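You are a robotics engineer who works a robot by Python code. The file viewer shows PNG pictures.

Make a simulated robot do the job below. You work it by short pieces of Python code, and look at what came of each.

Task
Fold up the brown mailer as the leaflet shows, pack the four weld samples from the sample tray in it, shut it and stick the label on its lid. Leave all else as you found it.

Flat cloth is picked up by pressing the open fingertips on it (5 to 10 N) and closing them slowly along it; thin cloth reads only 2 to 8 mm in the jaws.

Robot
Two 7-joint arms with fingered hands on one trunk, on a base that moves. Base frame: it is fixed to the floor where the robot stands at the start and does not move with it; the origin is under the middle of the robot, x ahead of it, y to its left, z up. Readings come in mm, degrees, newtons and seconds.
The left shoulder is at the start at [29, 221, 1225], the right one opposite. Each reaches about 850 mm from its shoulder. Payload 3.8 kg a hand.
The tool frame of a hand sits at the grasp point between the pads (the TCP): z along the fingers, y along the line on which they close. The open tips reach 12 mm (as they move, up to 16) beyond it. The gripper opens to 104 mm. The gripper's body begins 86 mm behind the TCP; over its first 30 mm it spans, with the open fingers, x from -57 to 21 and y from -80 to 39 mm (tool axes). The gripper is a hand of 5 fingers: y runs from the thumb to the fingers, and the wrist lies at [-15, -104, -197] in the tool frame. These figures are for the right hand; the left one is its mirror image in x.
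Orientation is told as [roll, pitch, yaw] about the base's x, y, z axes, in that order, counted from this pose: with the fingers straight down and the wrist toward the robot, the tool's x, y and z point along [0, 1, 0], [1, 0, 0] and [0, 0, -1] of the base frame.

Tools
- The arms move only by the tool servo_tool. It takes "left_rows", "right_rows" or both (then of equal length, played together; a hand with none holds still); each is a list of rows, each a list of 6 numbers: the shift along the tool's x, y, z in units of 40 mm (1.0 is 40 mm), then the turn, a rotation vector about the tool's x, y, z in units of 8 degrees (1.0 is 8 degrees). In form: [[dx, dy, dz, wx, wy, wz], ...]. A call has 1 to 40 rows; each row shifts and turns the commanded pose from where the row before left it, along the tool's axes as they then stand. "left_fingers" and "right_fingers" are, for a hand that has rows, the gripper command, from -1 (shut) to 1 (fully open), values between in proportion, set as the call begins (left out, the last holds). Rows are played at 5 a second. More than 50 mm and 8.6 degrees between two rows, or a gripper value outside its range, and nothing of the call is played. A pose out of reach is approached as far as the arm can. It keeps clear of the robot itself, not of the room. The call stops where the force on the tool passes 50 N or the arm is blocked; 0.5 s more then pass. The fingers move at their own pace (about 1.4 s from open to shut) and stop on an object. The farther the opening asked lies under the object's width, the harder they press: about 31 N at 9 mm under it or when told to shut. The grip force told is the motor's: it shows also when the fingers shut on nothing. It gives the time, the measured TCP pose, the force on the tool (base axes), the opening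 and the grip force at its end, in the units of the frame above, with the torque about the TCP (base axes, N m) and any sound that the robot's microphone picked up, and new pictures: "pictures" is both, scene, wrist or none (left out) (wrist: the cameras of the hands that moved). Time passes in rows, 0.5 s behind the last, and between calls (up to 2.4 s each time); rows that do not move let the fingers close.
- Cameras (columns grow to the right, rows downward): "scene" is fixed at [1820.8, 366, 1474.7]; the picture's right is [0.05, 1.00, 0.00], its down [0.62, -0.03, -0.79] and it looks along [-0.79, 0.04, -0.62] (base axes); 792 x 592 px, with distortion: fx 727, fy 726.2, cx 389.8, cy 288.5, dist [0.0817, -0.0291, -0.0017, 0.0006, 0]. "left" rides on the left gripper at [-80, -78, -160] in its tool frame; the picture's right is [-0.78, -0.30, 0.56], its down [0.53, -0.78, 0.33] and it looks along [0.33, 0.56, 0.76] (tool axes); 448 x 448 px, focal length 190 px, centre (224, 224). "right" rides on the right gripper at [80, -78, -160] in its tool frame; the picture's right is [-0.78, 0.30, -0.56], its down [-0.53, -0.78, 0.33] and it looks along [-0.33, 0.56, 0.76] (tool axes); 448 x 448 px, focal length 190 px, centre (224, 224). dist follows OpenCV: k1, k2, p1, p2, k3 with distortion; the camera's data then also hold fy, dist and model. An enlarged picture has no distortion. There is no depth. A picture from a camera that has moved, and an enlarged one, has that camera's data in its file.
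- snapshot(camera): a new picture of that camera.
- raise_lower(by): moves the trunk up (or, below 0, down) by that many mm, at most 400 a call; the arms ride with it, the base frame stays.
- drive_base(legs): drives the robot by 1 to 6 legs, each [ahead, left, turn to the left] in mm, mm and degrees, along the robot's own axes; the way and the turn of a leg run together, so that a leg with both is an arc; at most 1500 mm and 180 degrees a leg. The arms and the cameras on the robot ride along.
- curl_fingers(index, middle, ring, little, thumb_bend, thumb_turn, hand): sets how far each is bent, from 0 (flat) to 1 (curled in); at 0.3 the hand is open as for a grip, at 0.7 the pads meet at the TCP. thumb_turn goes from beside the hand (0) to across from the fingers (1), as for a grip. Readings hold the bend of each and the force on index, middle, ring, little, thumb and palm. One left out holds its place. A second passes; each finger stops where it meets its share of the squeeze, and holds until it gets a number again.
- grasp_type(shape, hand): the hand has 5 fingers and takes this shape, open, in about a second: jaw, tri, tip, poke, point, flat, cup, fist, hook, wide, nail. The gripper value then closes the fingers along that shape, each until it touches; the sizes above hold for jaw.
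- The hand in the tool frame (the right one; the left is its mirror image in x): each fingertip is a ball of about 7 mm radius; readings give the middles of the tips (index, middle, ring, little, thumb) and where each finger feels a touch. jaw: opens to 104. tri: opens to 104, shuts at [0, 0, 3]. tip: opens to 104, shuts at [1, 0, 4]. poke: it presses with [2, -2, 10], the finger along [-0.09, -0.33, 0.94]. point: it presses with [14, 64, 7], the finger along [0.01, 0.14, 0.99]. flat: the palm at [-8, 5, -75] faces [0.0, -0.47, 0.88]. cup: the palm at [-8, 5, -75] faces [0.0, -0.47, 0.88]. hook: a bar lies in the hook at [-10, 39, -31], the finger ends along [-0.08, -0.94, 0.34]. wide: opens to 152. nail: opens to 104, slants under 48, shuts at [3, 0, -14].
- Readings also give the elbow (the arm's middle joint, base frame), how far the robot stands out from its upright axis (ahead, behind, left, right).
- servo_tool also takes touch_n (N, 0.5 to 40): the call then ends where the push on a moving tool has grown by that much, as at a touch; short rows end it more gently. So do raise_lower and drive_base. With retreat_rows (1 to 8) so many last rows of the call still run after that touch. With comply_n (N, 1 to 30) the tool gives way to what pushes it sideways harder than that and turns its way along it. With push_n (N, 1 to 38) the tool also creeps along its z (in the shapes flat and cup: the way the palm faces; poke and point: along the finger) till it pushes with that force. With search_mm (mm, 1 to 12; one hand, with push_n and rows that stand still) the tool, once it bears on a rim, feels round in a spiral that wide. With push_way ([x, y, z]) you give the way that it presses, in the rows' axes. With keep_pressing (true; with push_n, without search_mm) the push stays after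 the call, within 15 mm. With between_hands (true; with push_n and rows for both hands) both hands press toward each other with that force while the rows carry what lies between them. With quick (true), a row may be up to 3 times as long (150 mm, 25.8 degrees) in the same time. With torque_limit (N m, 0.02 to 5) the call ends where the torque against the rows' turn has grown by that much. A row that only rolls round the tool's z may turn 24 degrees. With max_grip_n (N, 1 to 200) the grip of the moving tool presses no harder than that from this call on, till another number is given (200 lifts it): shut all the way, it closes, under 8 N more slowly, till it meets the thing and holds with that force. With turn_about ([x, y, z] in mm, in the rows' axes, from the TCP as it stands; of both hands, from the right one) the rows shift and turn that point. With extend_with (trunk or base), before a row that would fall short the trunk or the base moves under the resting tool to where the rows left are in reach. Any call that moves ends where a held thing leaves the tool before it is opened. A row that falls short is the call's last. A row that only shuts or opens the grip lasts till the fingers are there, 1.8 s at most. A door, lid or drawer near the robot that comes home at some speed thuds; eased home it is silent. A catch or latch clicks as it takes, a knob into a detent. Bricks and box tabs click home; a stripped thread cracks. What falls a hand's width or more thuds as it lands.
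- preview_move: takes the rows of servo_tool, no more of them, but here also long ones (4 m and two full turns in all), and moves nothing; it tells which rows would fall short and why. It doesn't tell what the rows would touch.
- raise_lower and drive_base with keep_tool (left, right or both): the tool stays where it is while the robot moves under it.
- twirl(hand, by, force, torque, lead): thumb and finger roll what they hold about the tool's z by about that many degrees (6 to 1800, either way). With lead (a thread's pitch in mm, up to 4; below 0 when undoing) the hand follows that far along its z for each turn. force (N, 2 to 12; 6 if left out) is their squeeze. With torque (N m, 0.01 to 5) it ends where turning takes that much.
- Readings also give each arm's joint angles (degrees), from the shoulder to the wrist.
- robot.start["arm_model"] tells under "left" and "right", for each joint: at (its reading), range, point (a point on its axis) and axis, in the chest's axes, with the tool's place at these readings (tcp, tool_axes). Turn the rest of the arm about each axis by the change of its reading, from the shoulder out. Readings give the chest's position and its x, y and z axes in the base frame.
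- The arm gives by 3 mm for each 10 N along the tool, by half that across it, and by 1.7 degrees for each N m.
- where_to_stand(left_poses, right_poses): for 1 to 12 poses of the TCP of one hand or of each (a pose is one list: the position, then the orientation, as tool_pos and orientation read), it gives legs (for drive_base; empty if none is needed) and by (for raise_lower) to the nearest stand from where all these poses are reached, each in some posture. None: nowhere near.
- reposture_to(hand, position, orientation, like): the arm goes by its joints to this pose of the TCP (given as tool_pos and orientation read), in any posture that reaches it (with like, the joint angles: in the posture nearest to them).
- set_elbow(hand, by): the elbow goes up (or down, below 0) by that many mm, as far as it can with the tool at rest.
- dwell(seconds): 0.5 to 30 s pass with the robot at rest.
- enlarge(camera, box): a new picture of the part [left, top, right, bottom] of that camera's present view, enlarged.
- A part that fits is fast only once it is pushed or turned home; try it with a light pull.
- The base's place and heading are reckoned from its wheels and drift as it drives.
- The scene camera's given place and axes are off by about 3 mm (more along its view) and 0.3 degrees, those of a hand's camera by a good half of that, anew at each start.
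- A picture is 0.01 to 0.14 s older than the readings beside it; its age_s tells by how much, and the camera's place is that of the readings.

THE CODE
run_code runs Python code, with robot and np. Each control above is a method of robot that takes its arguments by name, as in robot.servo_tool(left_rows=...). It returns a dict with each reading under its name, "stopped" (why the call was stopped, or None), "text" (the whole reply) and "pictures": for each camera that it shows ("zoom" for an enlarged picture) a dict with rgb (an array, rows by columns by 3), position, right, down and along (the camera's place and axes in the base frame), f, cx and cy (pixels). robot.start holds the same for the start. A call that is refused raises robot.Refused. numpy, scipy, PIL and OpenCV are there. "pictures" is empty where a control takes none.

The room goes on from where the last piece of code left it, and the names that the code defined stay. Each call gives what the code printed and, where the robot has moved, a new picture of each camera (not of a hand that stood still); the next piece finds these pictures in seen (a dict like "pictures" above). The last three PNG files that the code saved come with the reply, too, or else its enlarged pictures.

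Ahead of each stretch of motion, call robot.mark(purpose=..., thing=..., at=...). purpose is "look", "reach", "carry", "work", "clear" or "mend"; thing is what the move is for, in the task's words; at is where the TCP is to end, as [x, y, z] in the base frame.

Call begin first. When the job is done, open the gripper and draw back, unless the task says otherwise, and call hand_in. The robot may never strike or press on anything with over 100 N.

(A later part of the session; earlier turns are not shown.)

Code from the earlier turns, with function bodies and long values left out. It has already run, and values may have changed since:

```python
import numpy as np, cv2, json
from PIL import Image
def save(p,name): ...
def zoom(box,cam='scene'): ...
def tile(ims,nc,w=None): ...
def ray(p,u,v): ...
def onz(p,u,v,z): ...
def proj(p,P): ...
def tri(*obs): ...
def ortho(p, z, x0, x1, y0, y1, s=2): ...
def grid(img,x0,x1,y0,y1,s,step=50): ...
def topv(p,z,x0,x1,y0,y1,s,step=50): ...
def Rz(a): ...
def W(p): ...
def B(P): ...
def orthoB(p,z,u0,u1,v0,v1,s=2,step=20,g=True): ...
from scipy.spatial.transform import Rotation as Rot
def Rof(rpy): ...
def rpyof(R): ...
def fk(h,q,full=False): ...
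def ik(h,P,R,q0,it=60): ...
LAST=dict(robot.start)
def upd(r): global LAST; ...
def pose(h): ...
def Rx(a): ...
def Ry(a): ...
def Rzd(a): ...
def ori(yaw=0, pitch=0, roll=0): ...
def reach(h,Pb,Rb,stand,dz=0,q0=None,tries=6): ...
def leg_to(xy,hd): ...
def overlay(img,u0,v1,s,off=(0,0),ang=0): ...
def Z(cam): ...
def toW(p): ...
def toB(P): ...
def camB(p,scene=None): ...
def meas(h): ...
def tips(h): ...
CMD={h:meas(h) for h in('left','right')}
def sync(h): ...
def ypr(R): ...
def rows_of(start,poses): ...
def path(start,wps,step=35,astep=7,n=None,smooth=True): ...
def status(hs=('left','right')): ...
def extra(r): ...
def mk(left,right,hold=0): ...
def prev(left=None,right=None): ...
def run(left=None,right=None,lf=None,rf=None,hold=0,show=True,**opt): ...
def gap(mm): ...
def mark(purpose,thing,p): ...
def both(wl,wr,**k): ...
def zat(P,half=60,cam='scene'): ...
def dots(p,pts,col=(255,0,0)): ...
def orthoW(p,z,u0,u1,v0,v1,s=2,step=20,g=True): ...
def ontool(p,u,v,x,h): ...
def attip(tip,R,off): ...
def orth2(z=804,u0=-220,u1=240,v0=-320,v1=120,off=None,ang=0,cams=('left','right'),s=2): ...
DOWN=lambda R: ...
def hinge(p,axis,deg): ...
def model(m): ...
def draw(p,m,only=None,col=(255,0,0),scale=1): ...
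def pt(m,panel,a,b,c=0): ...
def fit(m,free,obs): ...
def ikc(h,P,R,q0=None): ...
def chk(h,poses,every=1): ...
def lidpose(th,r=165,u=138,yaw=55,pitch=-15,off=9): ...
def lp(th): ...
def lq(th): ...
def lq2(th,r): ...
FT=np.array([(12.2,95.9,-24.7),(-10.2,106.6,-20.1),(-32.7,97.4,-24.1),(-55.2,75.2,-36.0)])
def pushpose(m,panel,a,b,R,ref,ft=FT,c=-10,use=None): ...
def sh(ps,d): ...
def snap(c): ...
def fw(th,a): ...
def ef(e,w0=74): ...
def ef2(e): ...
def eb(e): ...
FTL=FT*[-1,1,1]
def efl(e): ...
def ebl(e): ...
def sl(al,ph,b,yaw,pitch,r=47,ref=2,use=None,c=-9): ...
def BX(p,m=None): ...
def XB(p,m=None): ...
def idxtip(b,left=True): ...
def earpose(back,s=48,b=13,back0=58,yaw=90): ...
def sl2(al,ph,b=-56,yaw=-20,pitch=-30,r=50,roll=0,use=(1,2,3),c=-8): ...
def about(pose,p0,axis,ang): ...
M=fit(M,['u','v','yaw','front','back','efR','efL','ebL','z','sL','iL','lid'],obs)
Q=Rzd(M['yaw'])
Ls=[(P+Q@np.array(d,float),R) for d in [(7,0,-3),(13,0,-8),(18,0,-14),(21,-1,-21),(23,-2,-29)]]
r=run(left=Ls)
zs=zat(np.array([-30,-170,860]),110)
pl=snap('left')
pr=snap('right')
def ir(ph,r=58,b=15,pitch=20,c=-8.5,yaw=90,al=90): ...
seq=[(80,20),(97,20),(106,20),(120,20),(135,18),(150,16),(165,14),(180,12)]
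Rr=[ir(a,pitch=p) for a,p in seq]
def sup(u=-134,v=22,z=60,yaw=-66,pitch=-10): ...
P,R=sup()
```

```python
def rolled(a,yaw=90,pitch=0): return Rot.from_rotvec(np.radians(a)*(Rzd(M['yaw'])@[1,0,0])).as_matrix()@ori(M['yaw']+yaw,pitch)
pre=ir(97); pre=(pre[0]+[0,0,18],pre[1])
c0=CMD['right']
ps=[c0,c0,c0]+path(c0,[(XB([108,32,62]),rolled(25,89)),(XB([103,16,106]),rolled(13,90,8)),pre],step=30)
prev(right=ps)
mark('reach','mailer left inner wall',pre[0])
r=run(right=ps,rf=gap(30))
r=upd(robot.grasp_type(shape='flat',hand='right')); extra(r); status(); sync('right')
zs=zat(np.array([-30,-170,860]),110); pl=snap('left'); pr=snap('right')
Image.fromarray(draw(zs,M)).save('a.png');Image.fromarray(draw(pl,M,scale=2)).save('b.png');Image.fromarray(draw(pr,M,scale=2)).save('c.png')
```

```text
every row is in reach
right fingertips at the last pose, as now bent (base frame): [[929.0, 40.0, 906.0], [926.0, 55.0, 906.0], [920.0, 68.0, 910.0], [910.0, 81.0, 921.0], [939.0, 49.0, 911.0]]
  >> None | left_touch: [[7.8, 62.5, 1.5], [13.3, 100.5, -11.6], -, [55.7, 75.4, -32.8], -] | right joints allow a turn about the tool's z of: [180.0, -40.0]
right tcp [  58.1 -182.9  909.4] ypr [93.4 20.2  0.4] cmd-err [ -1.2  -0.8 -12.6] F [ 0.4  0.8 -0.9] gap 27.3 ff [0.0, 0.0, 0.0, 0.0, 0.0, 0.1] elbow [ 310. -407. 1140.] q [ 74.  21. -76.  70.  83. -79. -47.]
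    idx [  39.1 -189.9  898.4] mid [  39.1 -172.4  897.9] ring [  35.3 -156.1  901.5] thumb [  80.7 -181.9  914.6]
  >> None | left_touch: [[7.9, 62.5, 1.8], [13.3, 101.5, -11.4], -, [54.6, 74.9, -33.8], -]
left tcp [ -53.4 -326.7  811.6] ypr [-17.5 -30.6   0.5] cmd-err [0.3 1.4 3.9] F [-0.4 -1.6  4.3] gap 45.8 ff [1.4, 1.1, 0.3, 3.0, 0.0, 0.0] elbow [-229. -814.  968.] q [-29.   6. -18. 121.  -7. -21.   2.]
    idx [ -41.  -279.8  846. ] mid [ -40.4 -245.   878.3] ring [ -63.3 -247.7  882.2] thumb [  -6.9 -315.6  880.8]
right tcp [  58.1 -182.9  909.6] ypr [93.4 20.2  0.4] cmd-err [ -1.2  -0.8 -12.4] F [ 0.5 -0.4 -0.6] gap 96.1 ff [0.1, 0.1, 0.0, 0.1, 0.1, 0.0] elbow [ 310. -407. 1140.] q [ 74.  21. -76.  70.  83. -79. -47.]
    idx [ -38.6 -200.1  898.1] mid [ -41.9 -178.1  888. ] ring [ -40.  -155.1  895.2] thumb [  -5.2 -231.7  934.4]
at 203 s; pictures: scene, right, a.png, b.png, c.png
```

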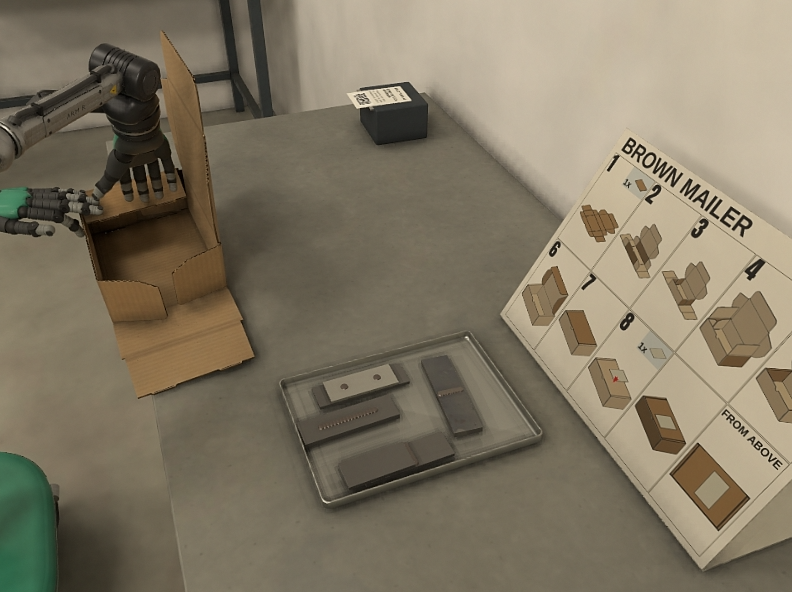

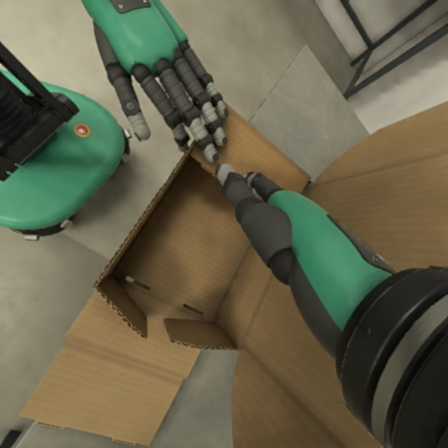

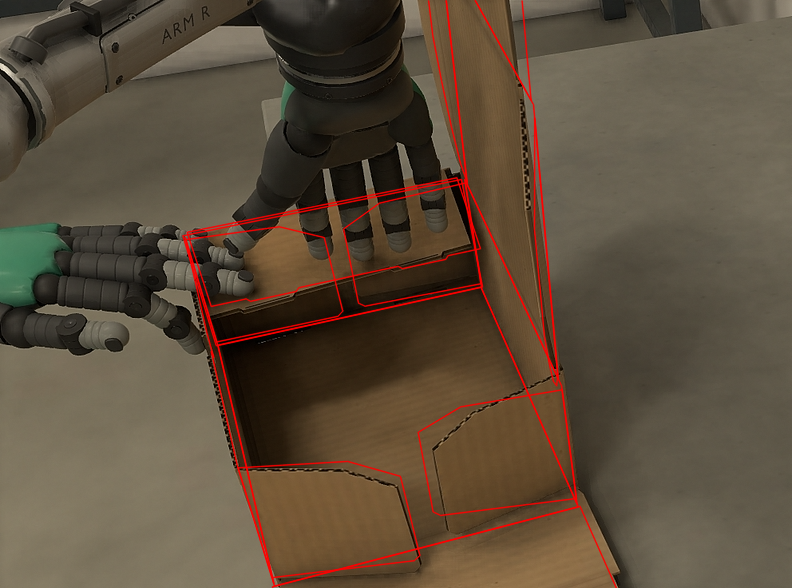

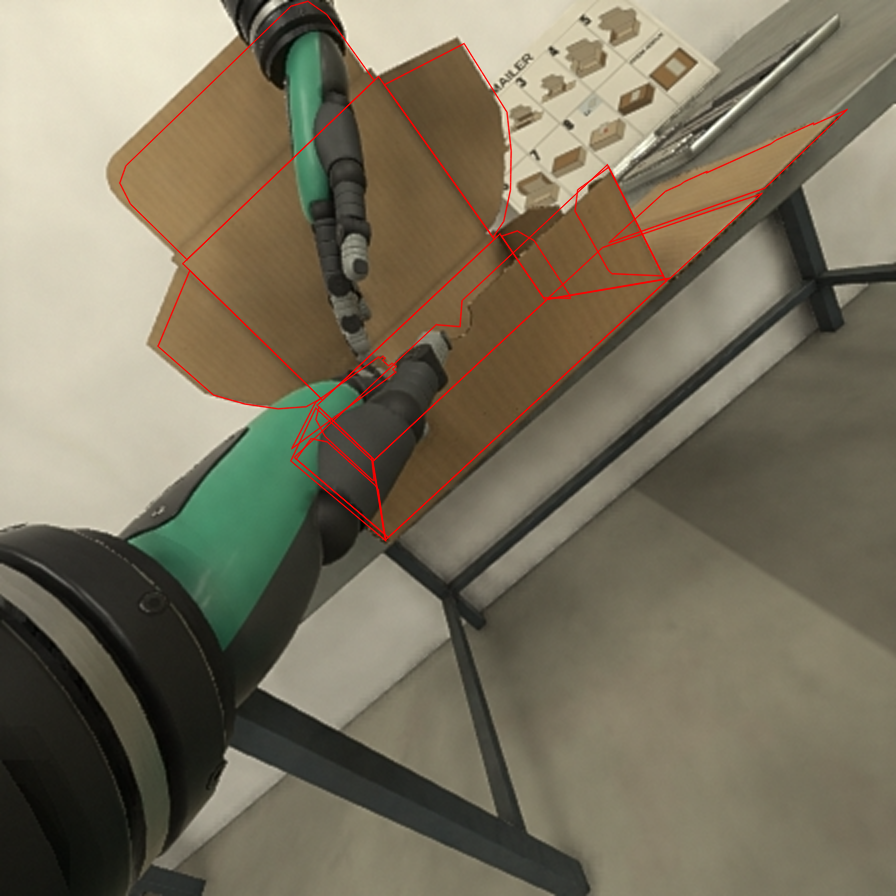

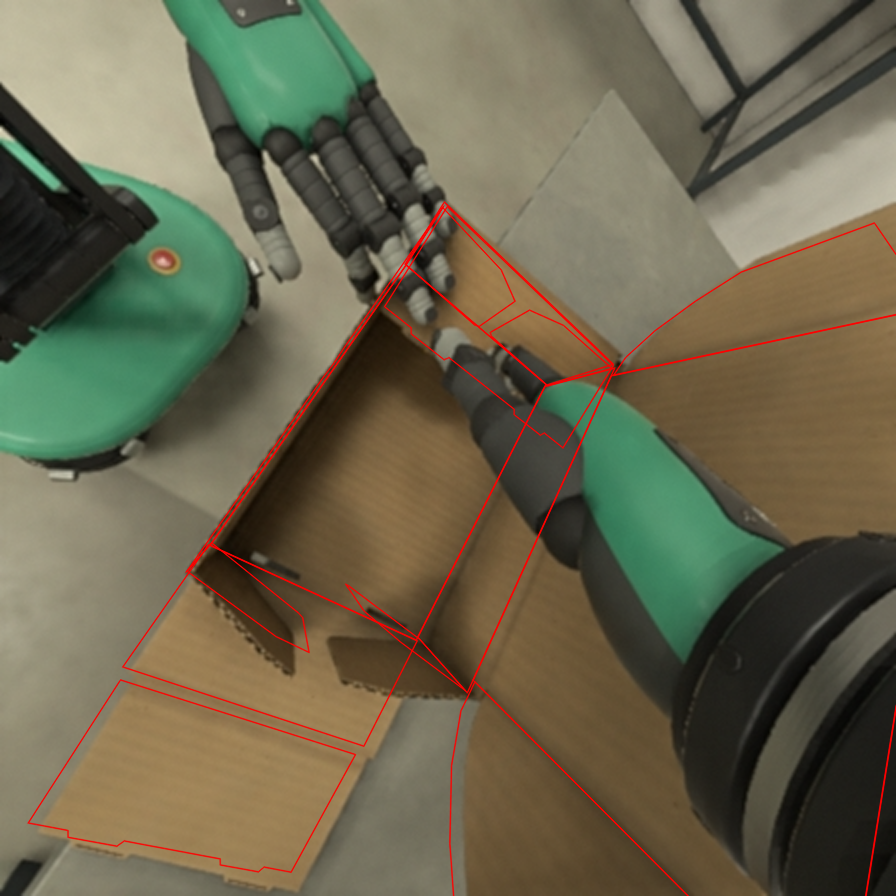

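```python
obs=[(pr,'sR',202,82,183.5,380),(pr,'iR',283,76,150,445),(pr,'iR',283,-76,21,415),(pr,'base',118,-60,126,277.5),(pr,'base',118,-27,149,288),(pr,'front',121.5,-159,96,287),(pr,'back',121.5,160,241,349),(pr,'sL',-202,82,310,181),
(zs,'front',121.5,-159,236,467),(zs,'back',121.5,160,563,368),(zs,'base',124,82,582,490),(zs,'sR',202,82,618,571),(zs,'iL',-283,76,470,247),(zs,'iL',-283,-76,213,314),(zs,'sL',-202,82,457,170),(zs,'base',-118,-60,258,343),(zs,'base',-118,-27,303,333),
(pl,'front',121.5,-159,306.5,85),(pl,'base',124,-82,335,139),(pl,'base',-124,-82,194,270)]
obs=[o for o in obs if not(o[1]=='base' and o[2]==-118)]
M['tilt']=3
M=fit(M,['u','v','yaw','tilt','front','back','iL','sL'],obs)
Image.fromarray(draw(zs,M)).save('a.png');Image.fromarray(draw(pr,M,scale=2)).save('c.png')
print([BX(t).round().tolist() for t in tips('left')],[BX(t).round().tolist() for t in tips('right')])
```

```text
{'u': 13.9, 'v': -185.7, 'yaw': 3.4, 'tilt': 4.6, 'front': 92.1, 'back': 83.9, 'iL': 95.8, 'sL': 92.5} res mm [ 3.  -2.4 -1.6 -2.2 -1.  -5.3 -0.2  0.  -0.5  0.6 -3.2 -0.3 -2.7  3.9
 -1.9 -0.8  3.4  2.9  1.2  0.9  1.6  0.5  3.6  2.3  2.7 -3.  -2.   3.
 -2.4 -0.1 -2.6 -1.2 -2.1  3.   1.8 -0.8]
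[[-60.0, -91.0, 43.0], [-58.0, -56.0, 76.0], [-81.0, -57.0, 79.0], [-109.0, -73.0, 81.0], [-28.0, -128.0, 78.0]] [[-53.0, -11.0, 95.0], [-55.0, 11.0, 85.0], [-52.0, 34.0, 92.0], [-31.0, 54.0, 110.0], [-22.0, -45.0, 132.0]]
at 203 s; pictures: a.png, c.png
```

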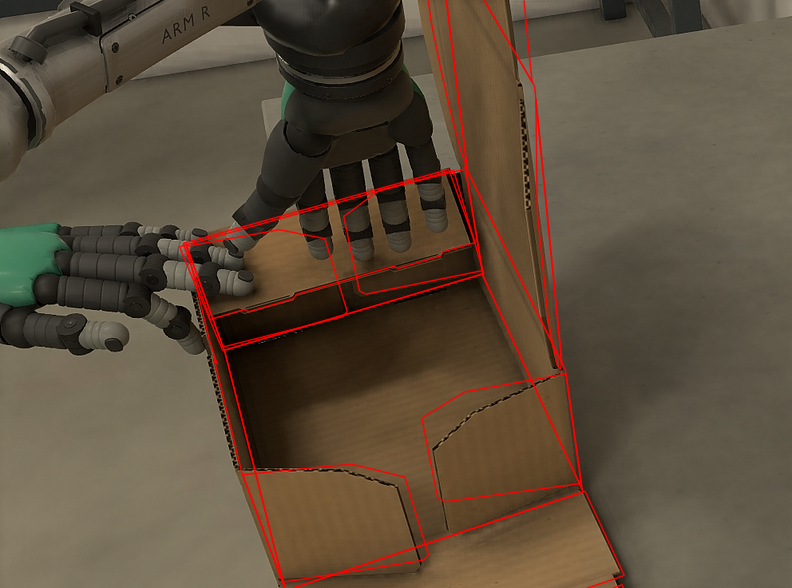

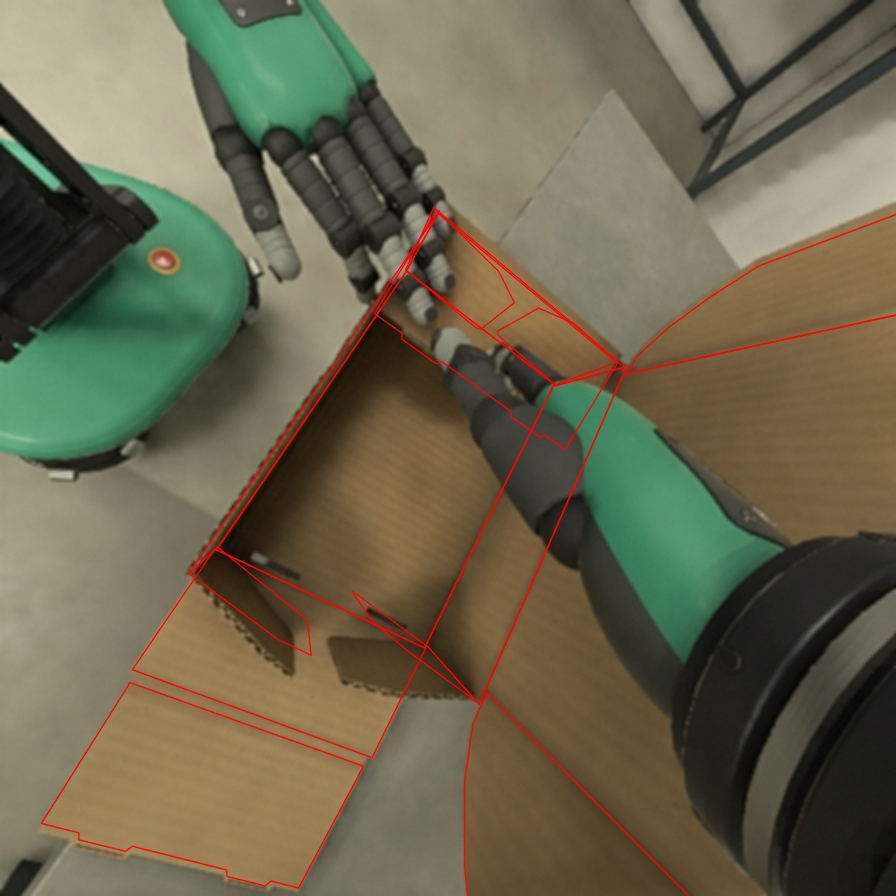

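```python
M.update(tilt=0,u=13.5,v=-185.5,yaw=3.3,sL=90,front=90,back=86)
print(LAST['left_fingertips'])
LM=np.array([10.,105,-17])
def lt(p,yaw,pitch): return attip(XB(p),ori(M['yaw']+yaw,pitch),LM)
c0=CMD['left']
Lp=[c0,(c0[0]+[0,-2,6],c0[1])]
Lp=Lp+path(Lp[-1],[(c0[0]+[-4,-8,30],c0[1]),lt((-160,-62,100),-35,-25),lt((-152,-10,75),-70,-15),lt((-135,12,62),-85,-10)],step=35)
Rp=path(CMD['right'],[ir(107,b=12,r=60)],n=3); Rp=Rp+[Rp[-1]]*(len(Lp)-3)
print(len(Lp)); prev(left=Lp,right=Rp)
mark('work','mailer left inner wall',Rp[-1][0])
r=run(left=Lp,right=Rp)
M['iL']=105
zs=zat(np.array([-30,-170,860]),110); pl=snap('left'); pr=snap('right')
Image.fromarray(draw(zs,M)).save('a.png');Image.fromarray(draw(pl,M,scale=2)).save('b.png');Image.fromarray(draw(pr,M,scale=2)).save('c.png')
print([BX(t).round().tolist() for t in tips('left')],[BX(t).round().tolist() for t in tips('right')])
```

```text
[[2.3, 59.2, -4.9], [12.3, 104.4, -15.7], [33.4, 98.2, -23.7], [54.2, 77.3, -37.6], [-40.6, 56.3, -47.4]]
15
every row is in reach
left fingertips at the last pose, as now bent (base frame): [[722.0, -35.0, 846.0], [756.0, -8.0, 864.0], [740.0, 8.0, 871.0], [710.0, 17.0, 881.0], [732.0, -79.0, 887.0]]
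right fingertips at the last pose, as now bent (base frame): [[847.0, 0.0, 882.0], [837.0, 20.0, 872.0], [832.0, 42.0, 879.0], [843.0, 69.0, 897.0], [888.0, -20.0, 918.0]]
  >> None | right_touch: [-, [-10.5, 109.4, -14.8], -, -, -] | left joints allow a turn about the tool's z of: [100.0, -180.0] | right joints allow a turn about the tool's z of: [180.0, -40.0]
left tcp [-218.3 -203.6  830.8] ypr [-81.8  -9.9  -0.6] cmd-err [1.6 2.1 1. ] F [0.2 0.  0.4] gap 45.8 ff [0.0, 0.1, 0.0, 0.0, 0.1, 0.0] elbow [-387. -535. 1060.] q [ 40.  42. -37.  69.  98. -74. -81.]
    idx [-163.9 -191.9  845.7] mid [-126.  -178.6  857.6] ring [-131.3 -157.1  870.7] thumb [-165.8 -236.6  887.6]
right tcp [  62.2 -181.7  893.2] ypr [93.3 19.7  0. ] cmd-err [ 0.7 -0.8  0.4] F [-0.7 -0.8  1.1] gap 0.2 ff [0.1, 1.6, 0.1, 0.1, 0.0, 0.0] elbow [ 314. -407. 1134.] q [ 73.  21. -76.  70.  82. -77. -48.]
    idx [ -36.9 -199.6  884.2] mid [ -44.7 -178.   875. ] ring [ -39.3 -155.1  883.2] thumb [  -3.4 -226.7  918.5]
[[-177.0, 4.0, 43.0], [-139.0, 15.0, 55.0], [-143.0, 37.0, 68.0], [-169.0, 57.0, 76.0], [-182.0, -41.0, 85.0]] [[-51.0, -11.0, 81.0], [-58.0, 11.0, 72.0], [-51.0, 33.0, 80.0], [-34.0, 56.0, 100.0], [-19.0, -40.0, 116.0]]
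at 207 s; pictures: scene, right, left, a.png, b.png, c.png
```

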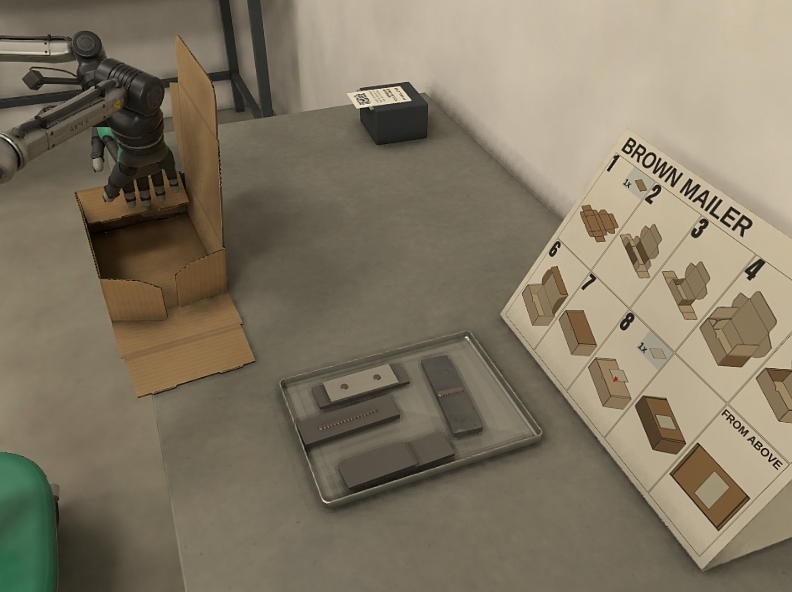

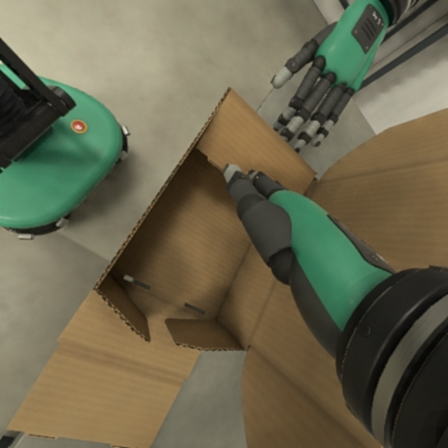

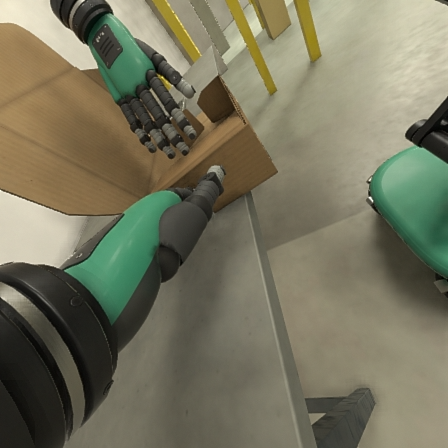

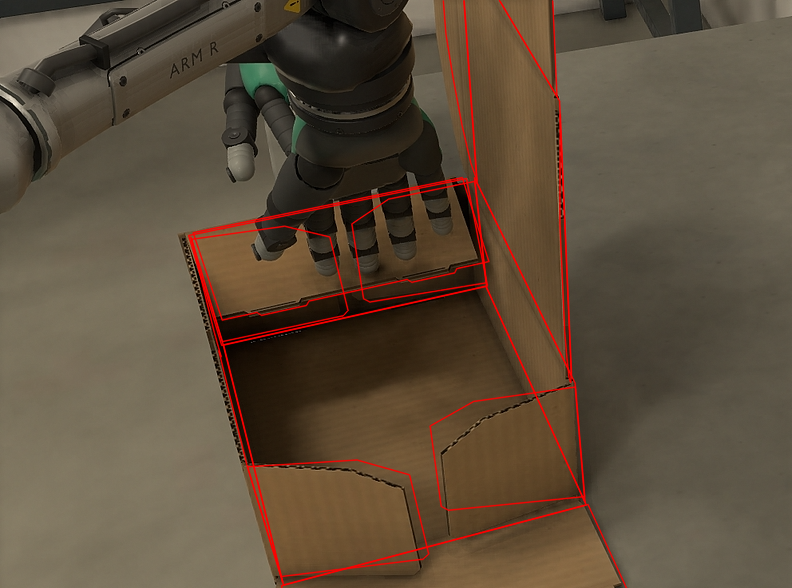

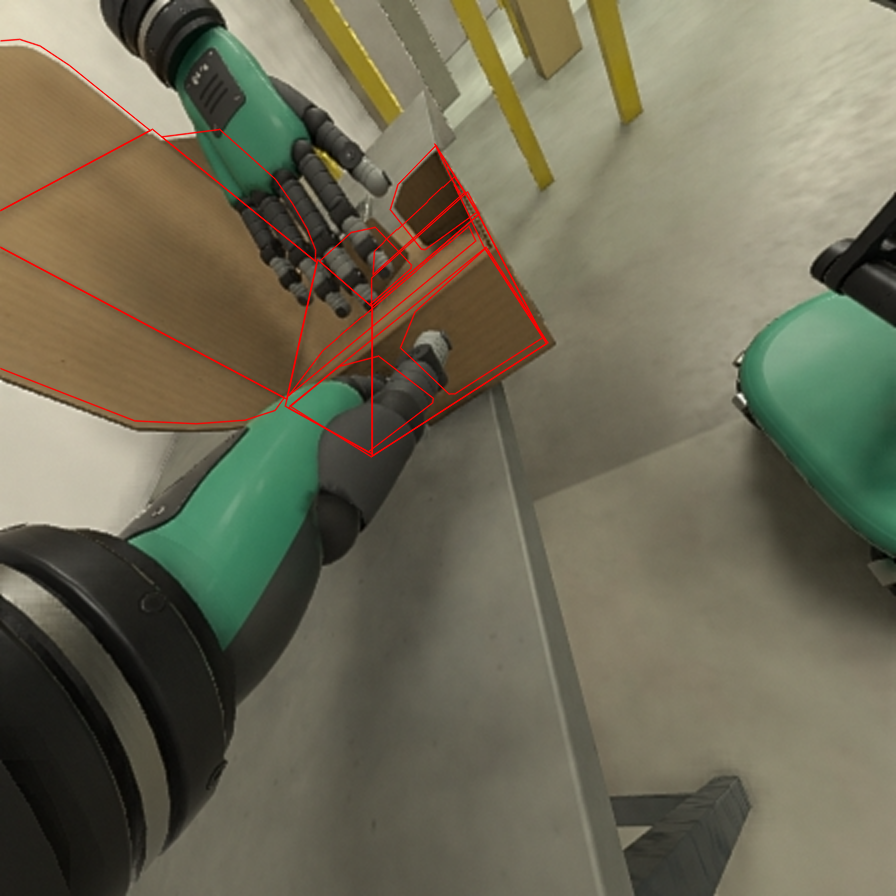

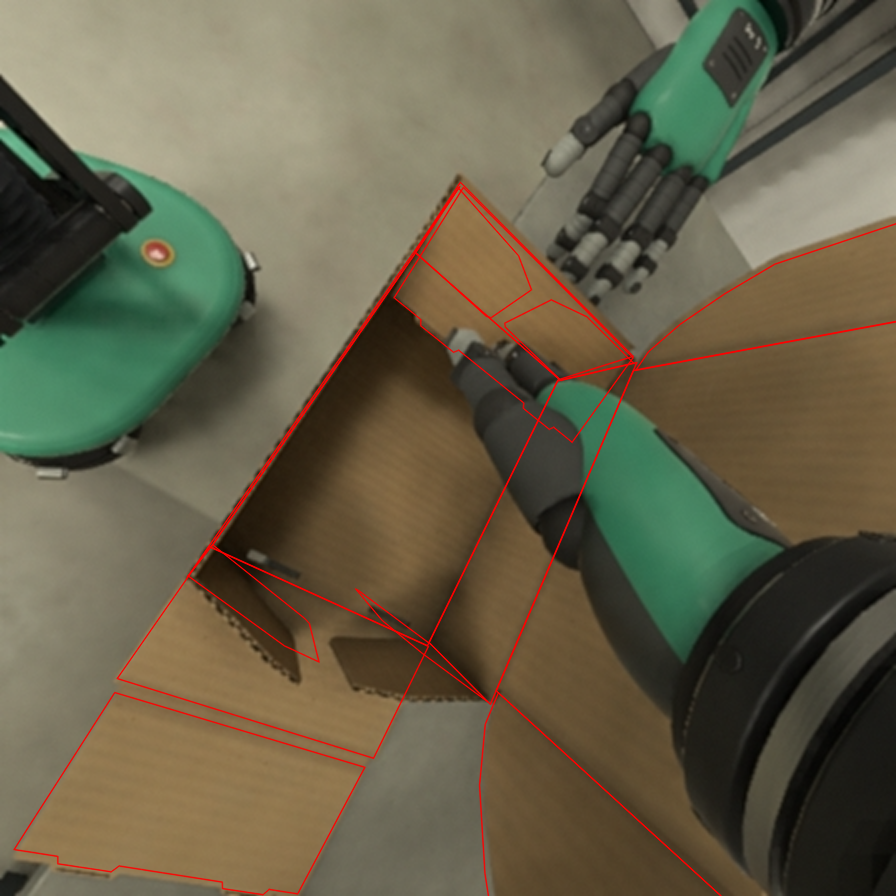

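```python
M.update(u=12,v=-186.5,yaw=3.6)
seq=[(115,20),(125,20),(135,18),(144,17),(152,16),(160,15),(167,14),(173,13),(178,12),(182,12)]
Rp=[ir(a,pitch=p,b=12,r=60,c=-8) for a,p in seq]
c0=CMD['left']; Q=Rzd(M['yaw'])
Lp=[(c0[0]+Q@np.array([4.5,-2,5])*min(1,(i+1)/2),c0[1]) for i in range(len(Rp))]
mark('work','mailer left inner wall',Rp[-1][0])
r=run(left=Lp,right=Rp)
print([l for l in r['text'].split('\n') if 'sound' in l.lower() or 'click' in l.lower()])
M['iL']=175
zs=zat(np.array([-30,-170,850]),90); pl=snap('left'); pr=snap('right')
Image.fromarray(draw(zs,M)).save('a.png');save(zs,'b.png');Image.fromarray(draw(pr,M,scale=2)).save('c.png')
print([BX(t).round().tolist() for t in tips('left')],[BX(t).round().tolist() for t in tips('right')])
```

```text
>> None | left_touch: [-, [6.8, 96.7, -1.4], [30.3, 102.9, -21.1], -, -] | right_touch: [-, [-11.2, 108.5, -12.9], -, -, -] | left joints allow a turn about the tool's z of: [100.0, -230.0] | right joints allow a turn about the tool's z of: [160.0, -20.0]
left tcp [-218.3 -205.4  837.3] ypr [-81.  -10.3  -0.3] cmd-err [-3.   2.   2.5] F [-7.7 -0.7  1.9] gap 45.0 ff [0.1, 1.2, 6.4, 0.0, 0.0, 0.0] elbow [-391. -536. 1052.] q [ 38.  42. -36.  71.  98. -74. -80.]
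    idx [-162.3 -195.1  852.5] mid [-133.7 -180.3  855.7] ring [-134.3 -158.8  875.9] thumb [-165.7 -238.   894.2]
right tcp [  13.2 -183.4  824. ] ypr [93.5 11.  -0.2] cmd-err [4.5 1.5 1.1] F [ 9.7 -0.3  6.8] gap 0.2 ff [0.1, 11.7, 0.1, 0.0, 0.0, 0.1] elbow [ 279. -419. 1094.] q [ 65.  14. -74.  59.  83. -67. -56.]
    idx [ -85.9 -201.7  830.2] mid [ -89.1 -178.4  817.9] ring [ -88.7 -157.2  829.3] thumb [ -47.6 -228.5  859.2]
[]
[[-174.0, 2.0, 50.0], [-145.0, 15.0, 53.0], [-144.0, 37.0, 73.0], [-168.0, 58.0, 83.0], [-181.0, -40.0, 91.0]] [[-99.0, -9.0, 27.0], [-100.0, 14.0, 15.0], [-99.0, 36.0, 27.0], [-79.0, 58.0, 43.0], [-62.0, -38.0, 56.0]]
at 209 s; pictures: scene, right, left, a.png, b.png, c.png
```

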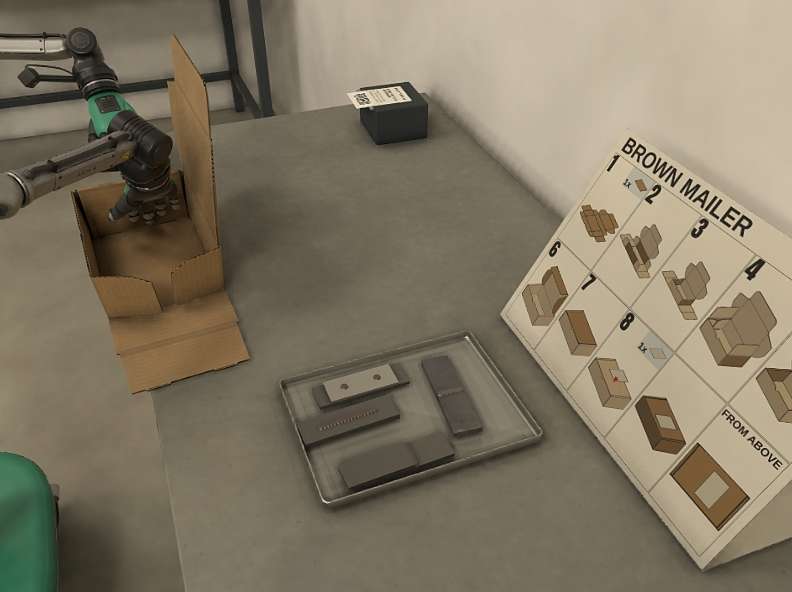

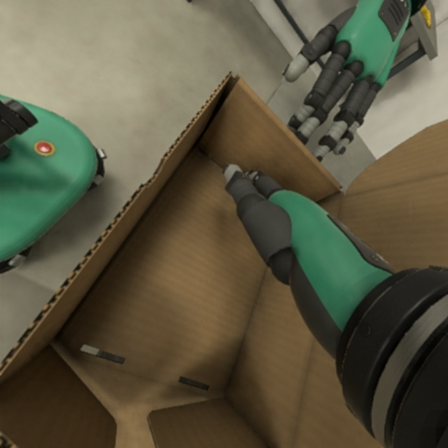

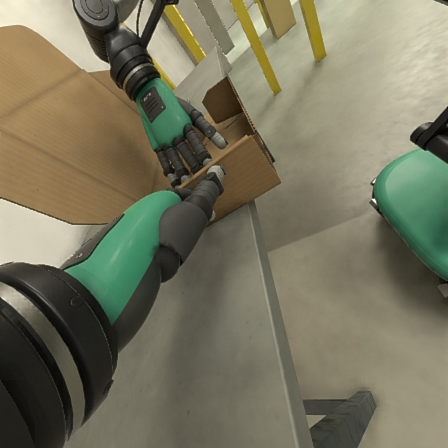

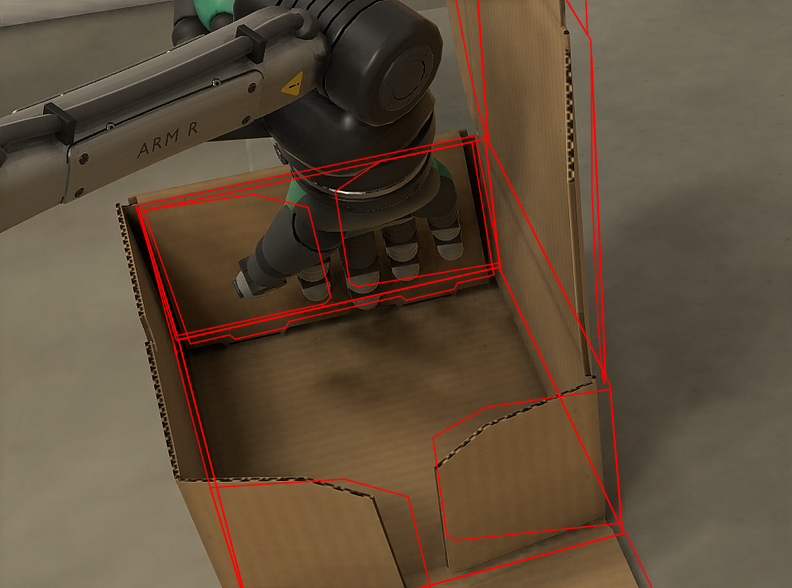

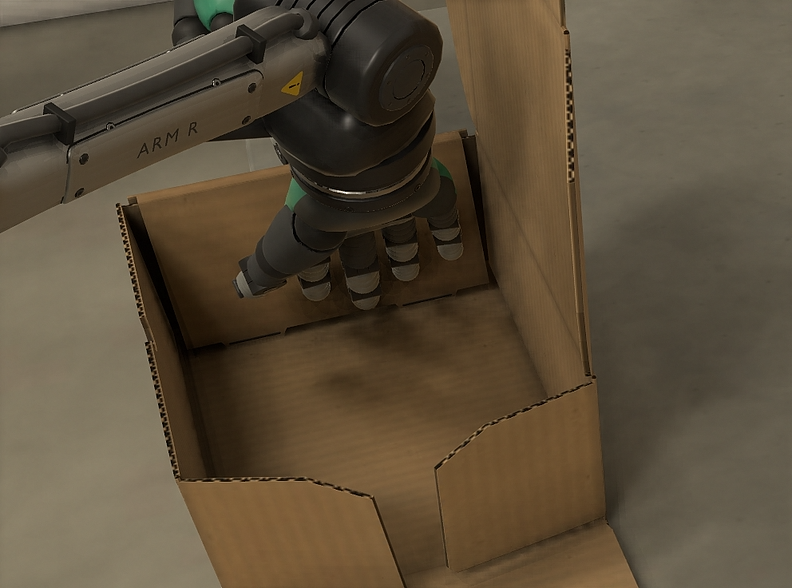

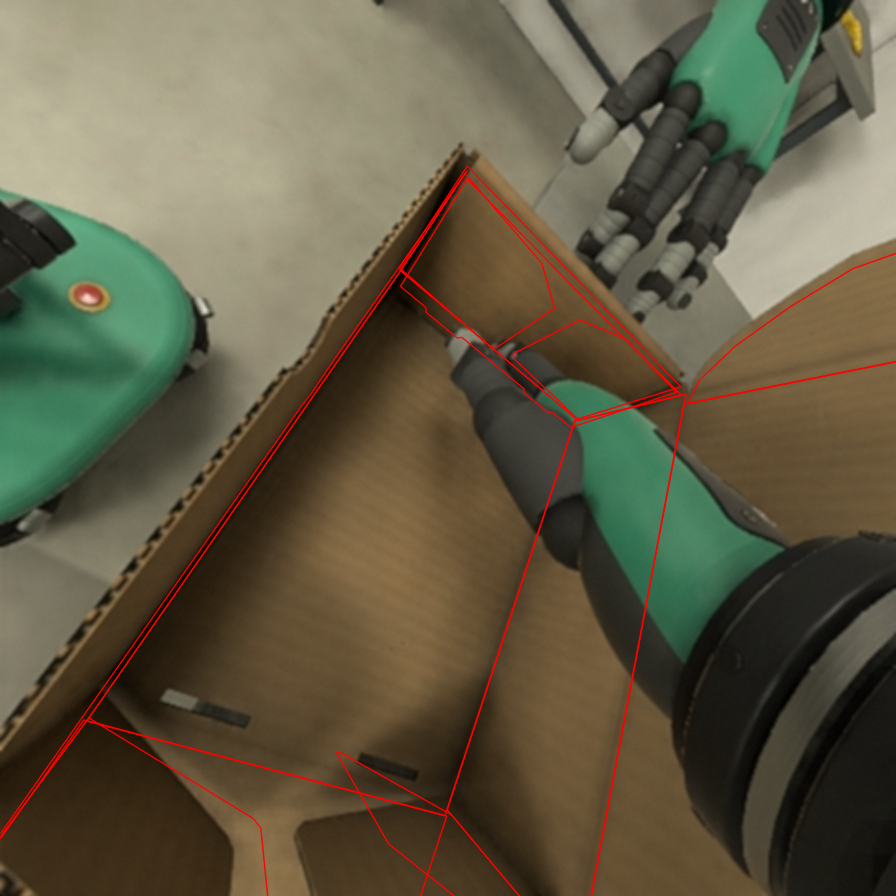

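```python
print(r['text'][:3000])
z1=zat(XB([-120,-45,30]),40); z2=zat(XB([-125,-78,70]),22); z3=zat(XB([-120,50,30]),40)
save(z1,'a.png');save(z2,'b.png');save(z3,'c.png')
```

```text
t: 209.2
left_tool_pos: [673.5, -63.4, 837.3]
left_orientation: [-0.3, -10.3, 27.1]
left_ft_force: [-7.1, -3.1, 1.9]
left_wrist_torque: [0.21, -0.39, 0.27]
left_finger_gap: 45.0
left_gripper_force: 4.0
left_shape: fingers
left_bend: [0.34, 0.1, 0.02, 0.0, 0.73, 0.06]
left_finger forces: [0.1, 1.2, 6.4, 0.0, 0.0, 0.0]
left_fingertips: [[1.4, 58.7, -4.8], [11.6, 89.3, -2.5], [32.8, 95.7, -22.0], [55.9, 75.8, -36.3], [-40.6, 56.3, -47.4]]
left_touch: [-, [6.8, 96.7, -1.4], [30.3, 102.9, -21.1], -, -]
left_joint angles: [38.5, 42.4, -36.0, 70.9, 98.3, -73.6, -79.7]
left_elbow: [611.8, -431.7, 1052.4]
right_tool_pos: [886.7, 29.5, 824.0]
right_orientation: [-0.2, 11.0, -158.4]
right_ft_force: [9.3, 2.7, 6.8]
right_wrist_torque: [-0.23, 0.66, -0.05]
right_finger_gap: 0.2
right_gripper_force: 0.0
right_shape: flat
right_bend: [0.0, 0.03, 0.0, 0.01, 0.7, 0.0]
right_finger forces: [0.1, 11.7, 0.1, 0.0, 0.0, 0.1]
right_fingertips: [[12.2, 97.1, -25.2], [-11.3, 101.1, -13.4], [-32.4, 97.3, -24.2], [-55.4, 74.8, -36.6], [41.2, 55.6, -46.8]]
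right_touch: [-, [-11.2, 108.5, -12.9], -, -, -]
right_joint angles: [64.7, 14.5, -73.5, 59.2, 83.0, -66.8, -56.0]
right_elbow: [1213.0, -111.9, 1094.3]
left joints allow a turn about the tool's z of: [100.0, -230.0]
right joints allow a turn about the tool's z of: [160.0, -20.0]
trunk travel left (down, up): [-300.0, 157.0]
robot x, y, heading: [1051.8, -471.2, 109.1]
stands out: [594.0, 374.0, 477.0, 353.0]
chest position: [1056.8, -479.6, 1229.2]
chest axes: [[-0.3224, 0.9444, -0.0649], [-0.9464, -0.3231, 0.0002], [-0.0207, 0.0615, 0.9979]]
at 209 s; pictures: a.png, b.png, c.png
```

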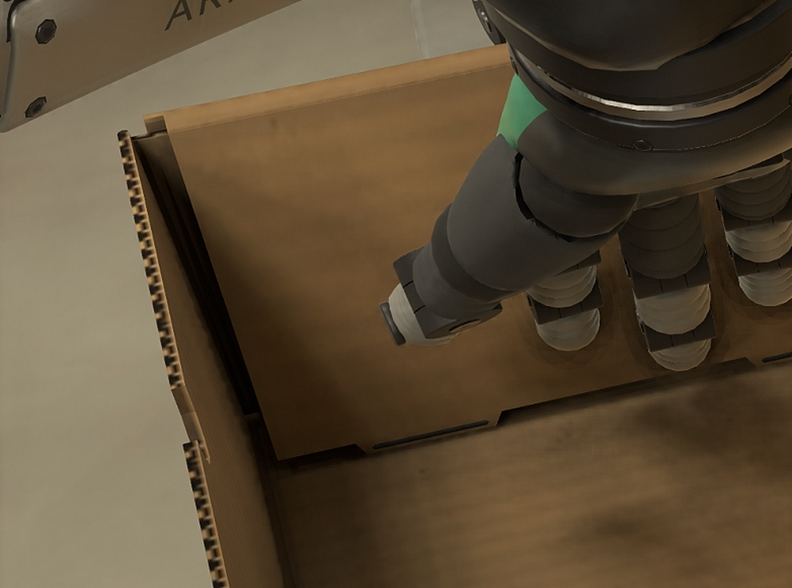

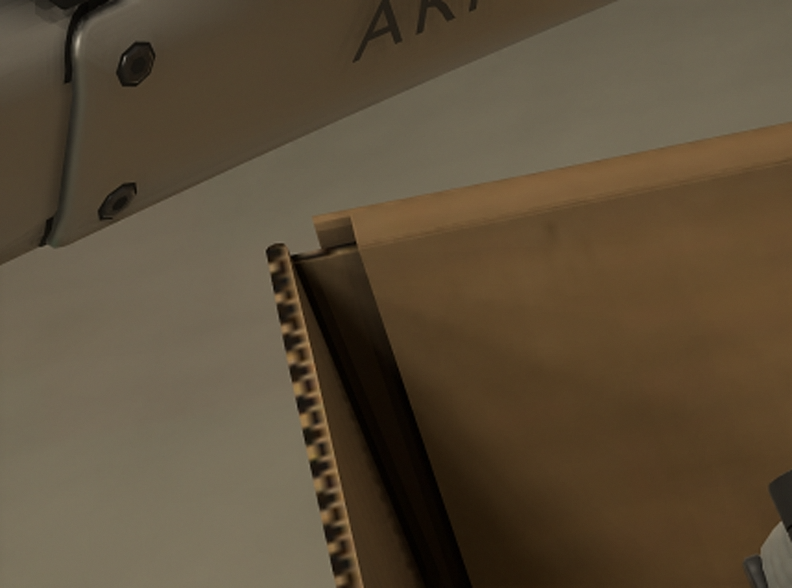

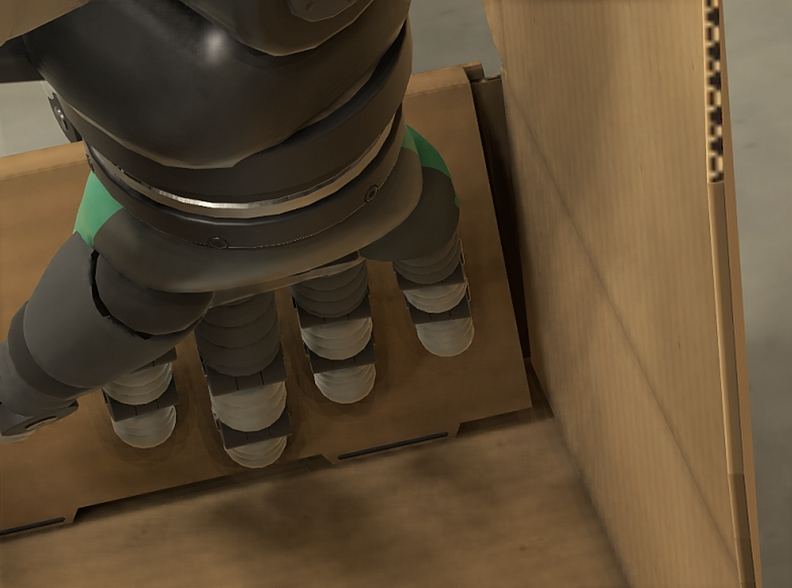

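```python
Q=Rzd(M['yaw'])
cR=CMD['right']; tip=cR[0]+cR[1]@FT[1]; print(BX(tip))
Rp=[attip(tip+Q@np.array([-14,0,4])*t,ori(M['yaw']+90,12-10*t),FT[1]) for t in np.linspace(0,1,8)[1:]]
c0=CMD['left']
Lp=[(c0[0]+Q@np.array([5,0,-2])*t,c0[1]) for t in np.linspace(0,1,8)[1:]]
mark('work','mailer left inner wall tabs',Rp[-1][0])
r=run(left=Lp,right=Rp,touch_n=14)
print([l for l in r['text'].split('\n') if 'sound' in l.lower() or 'click' in l.lower() or 'heard' in l.lower()])
z1=zat(XB([-120,-45,30]),40); zs=zat(np.array([-30,-170,850]),90); pr=snap('right')
save(z1,'a.png');save(zs,'b.png')
print([BX(t).round().tolist() for t in tips('left')],[BX(t).round().tolist() for t in tips('right')])
```

```text
[-111.59983317   12.           17.64391376]
  >> None | left_touch: [-, [7.3, 96.9, -0.7], [29.0, 103.0, -21.0], -, -] | right_touch: [-, [-11.4, 111.9, -15.7], -, -, -] | left joints allow a turn about the tool's z of: [100.0, -170.0] | right joints allow a turn about the tool's z of: [170.0, -20.0]
left tcp [-214.4 -205.2  836.1] ypr [-81.  -10.6  -0.2] cmd-err [-4.1  1.9  3.3] F [-12.3  -0.6   2.9] gap 44.8 ff [0.0, 7.1, 4.8, 0.0, 0.0, 0.1] elbow [-390. -536. 1050.] q [ 38.  42. -36.  71.  98. -73. -80.]
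    idx [-158.3 -194.6  851.1] mid [-130.  -180.1  854.9] ring [-130.9 -158.3  874.5] thumb [-162.1 -237.9  893.2]
right tcp [-7.000e-01 -1.844e+02  8.068e+02] ypr [93.1  2.   0.2] cmd-err [ 5.8  1.5 -1.3] F [14.   1.1  1.7] gap 0.2 ff [0.0, 13.0, 0.0, 0.0, 0.0, 0.0] elbow [ 280. -428. 1077.] q [ 60.  14. -69.  56.  88. -63. -64.]
    idx [ -97.8 -201.8  828.6] mid [-105.7 -179.9  819. ] ring [-100.4 -157.3  827.5] thumb [ -55.6 -228.5  851.8]
[]
[[-170.0, 3.0, 48.0], [-141.0, 15.0, 52.0], [-141.0, 37.0, 72.0], [-165.0, 58.0, 83.0], [-177.0, -40.0, 90.0]] [[-111.0, -8.0, 26.0], [-117.0, 14.0, 16.0], [-110.0, 36.0, 25.0], [-88.0, 59.0, 38.0], [-70.0, -38.0, 49.0]]
at 211 s; pictures: scene, right, left, a.png, b.png
```

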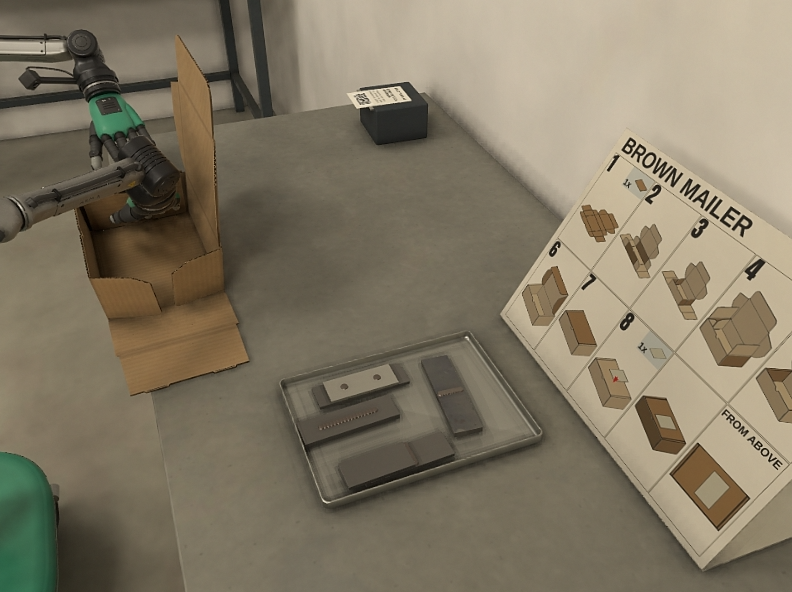

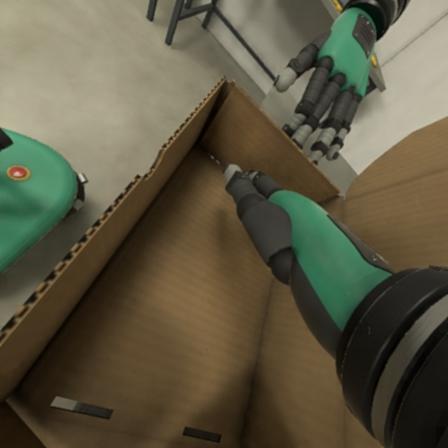

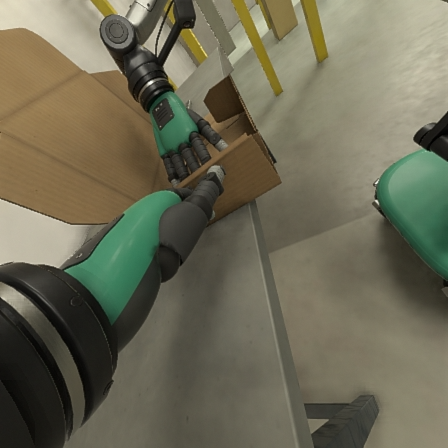

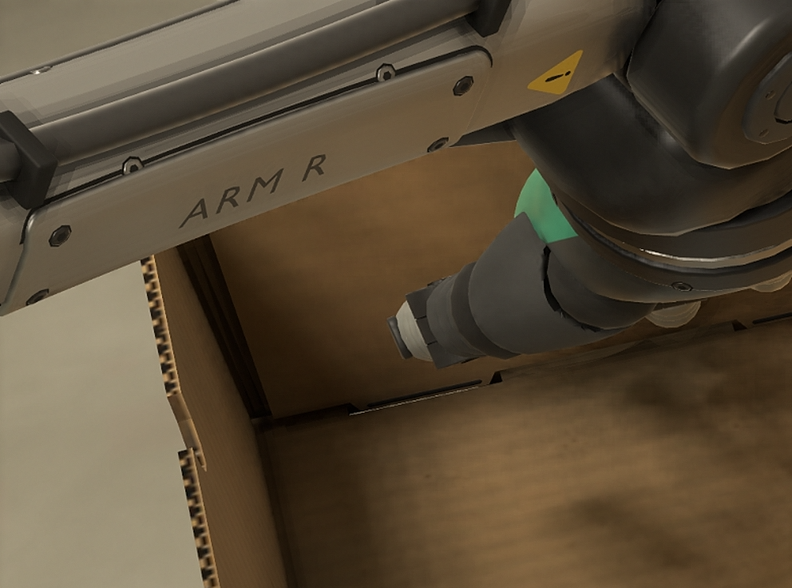

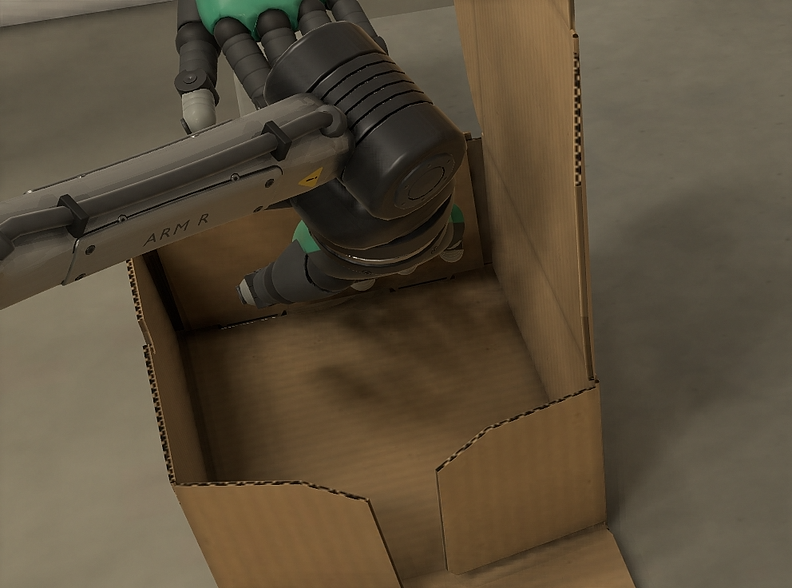

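```python
print([k for k in r if not k.startswith(('left','right'))]); print(r['text'][-500:]); print(r['text'][:200])
z1=zat(XB([-125,-43,5]),16); z3=zat(XB([-125,45,5]),16)
pr=zat(XB([-125,-43,5]),40,'right')
save(z1,'a.png');save(z3,'b.png');save(pr,'c.png')
```

```text
['stopped', 'text', 't', 'trunk travel left (down, up)', 'robot x, y, heading', 'stands out', 'chest position', 'chest axes', 'pictures']

right_joint angles: [60.1, 14.2, -68.7, 55.7, 88.4, -62.9, -64.5]
right_elbow: [1216.2, -120.3, 1077.0]
left joints allow a turn about the tool's z of: [100.0, -170.0]
right joints allow a turn about the tool's z of: [170.0, -20.0]
trunk travel left (down, up): [-300.0, 157.0]
robot x, y, heading: [1051.8, -471.1, 109.1]
stands out: [594.0, 374.0, 476.0, 353.0]
chest position: [1056.7, -479.3, 1229.2]
chest axes: [[-0.3224, 0.9444, -0.0651], [-0.9464, -0.323, 0.0002], [-0.0208, 0.0617, 0.9979]]
t: 211.1
left_tool_pos: [677.1, -62.0, 836.1]
left_orientation: [-0.2, -10.6, 27.1]
left_ft_force: [-11.5, -4.4, 2.9]
left_wrist_torque: [0.33, -0.54, 0.23]
left_finger_gap: 44.8
left_gripper_force: 6
at 211 s; pictures: a.png, b.png, c.png
```

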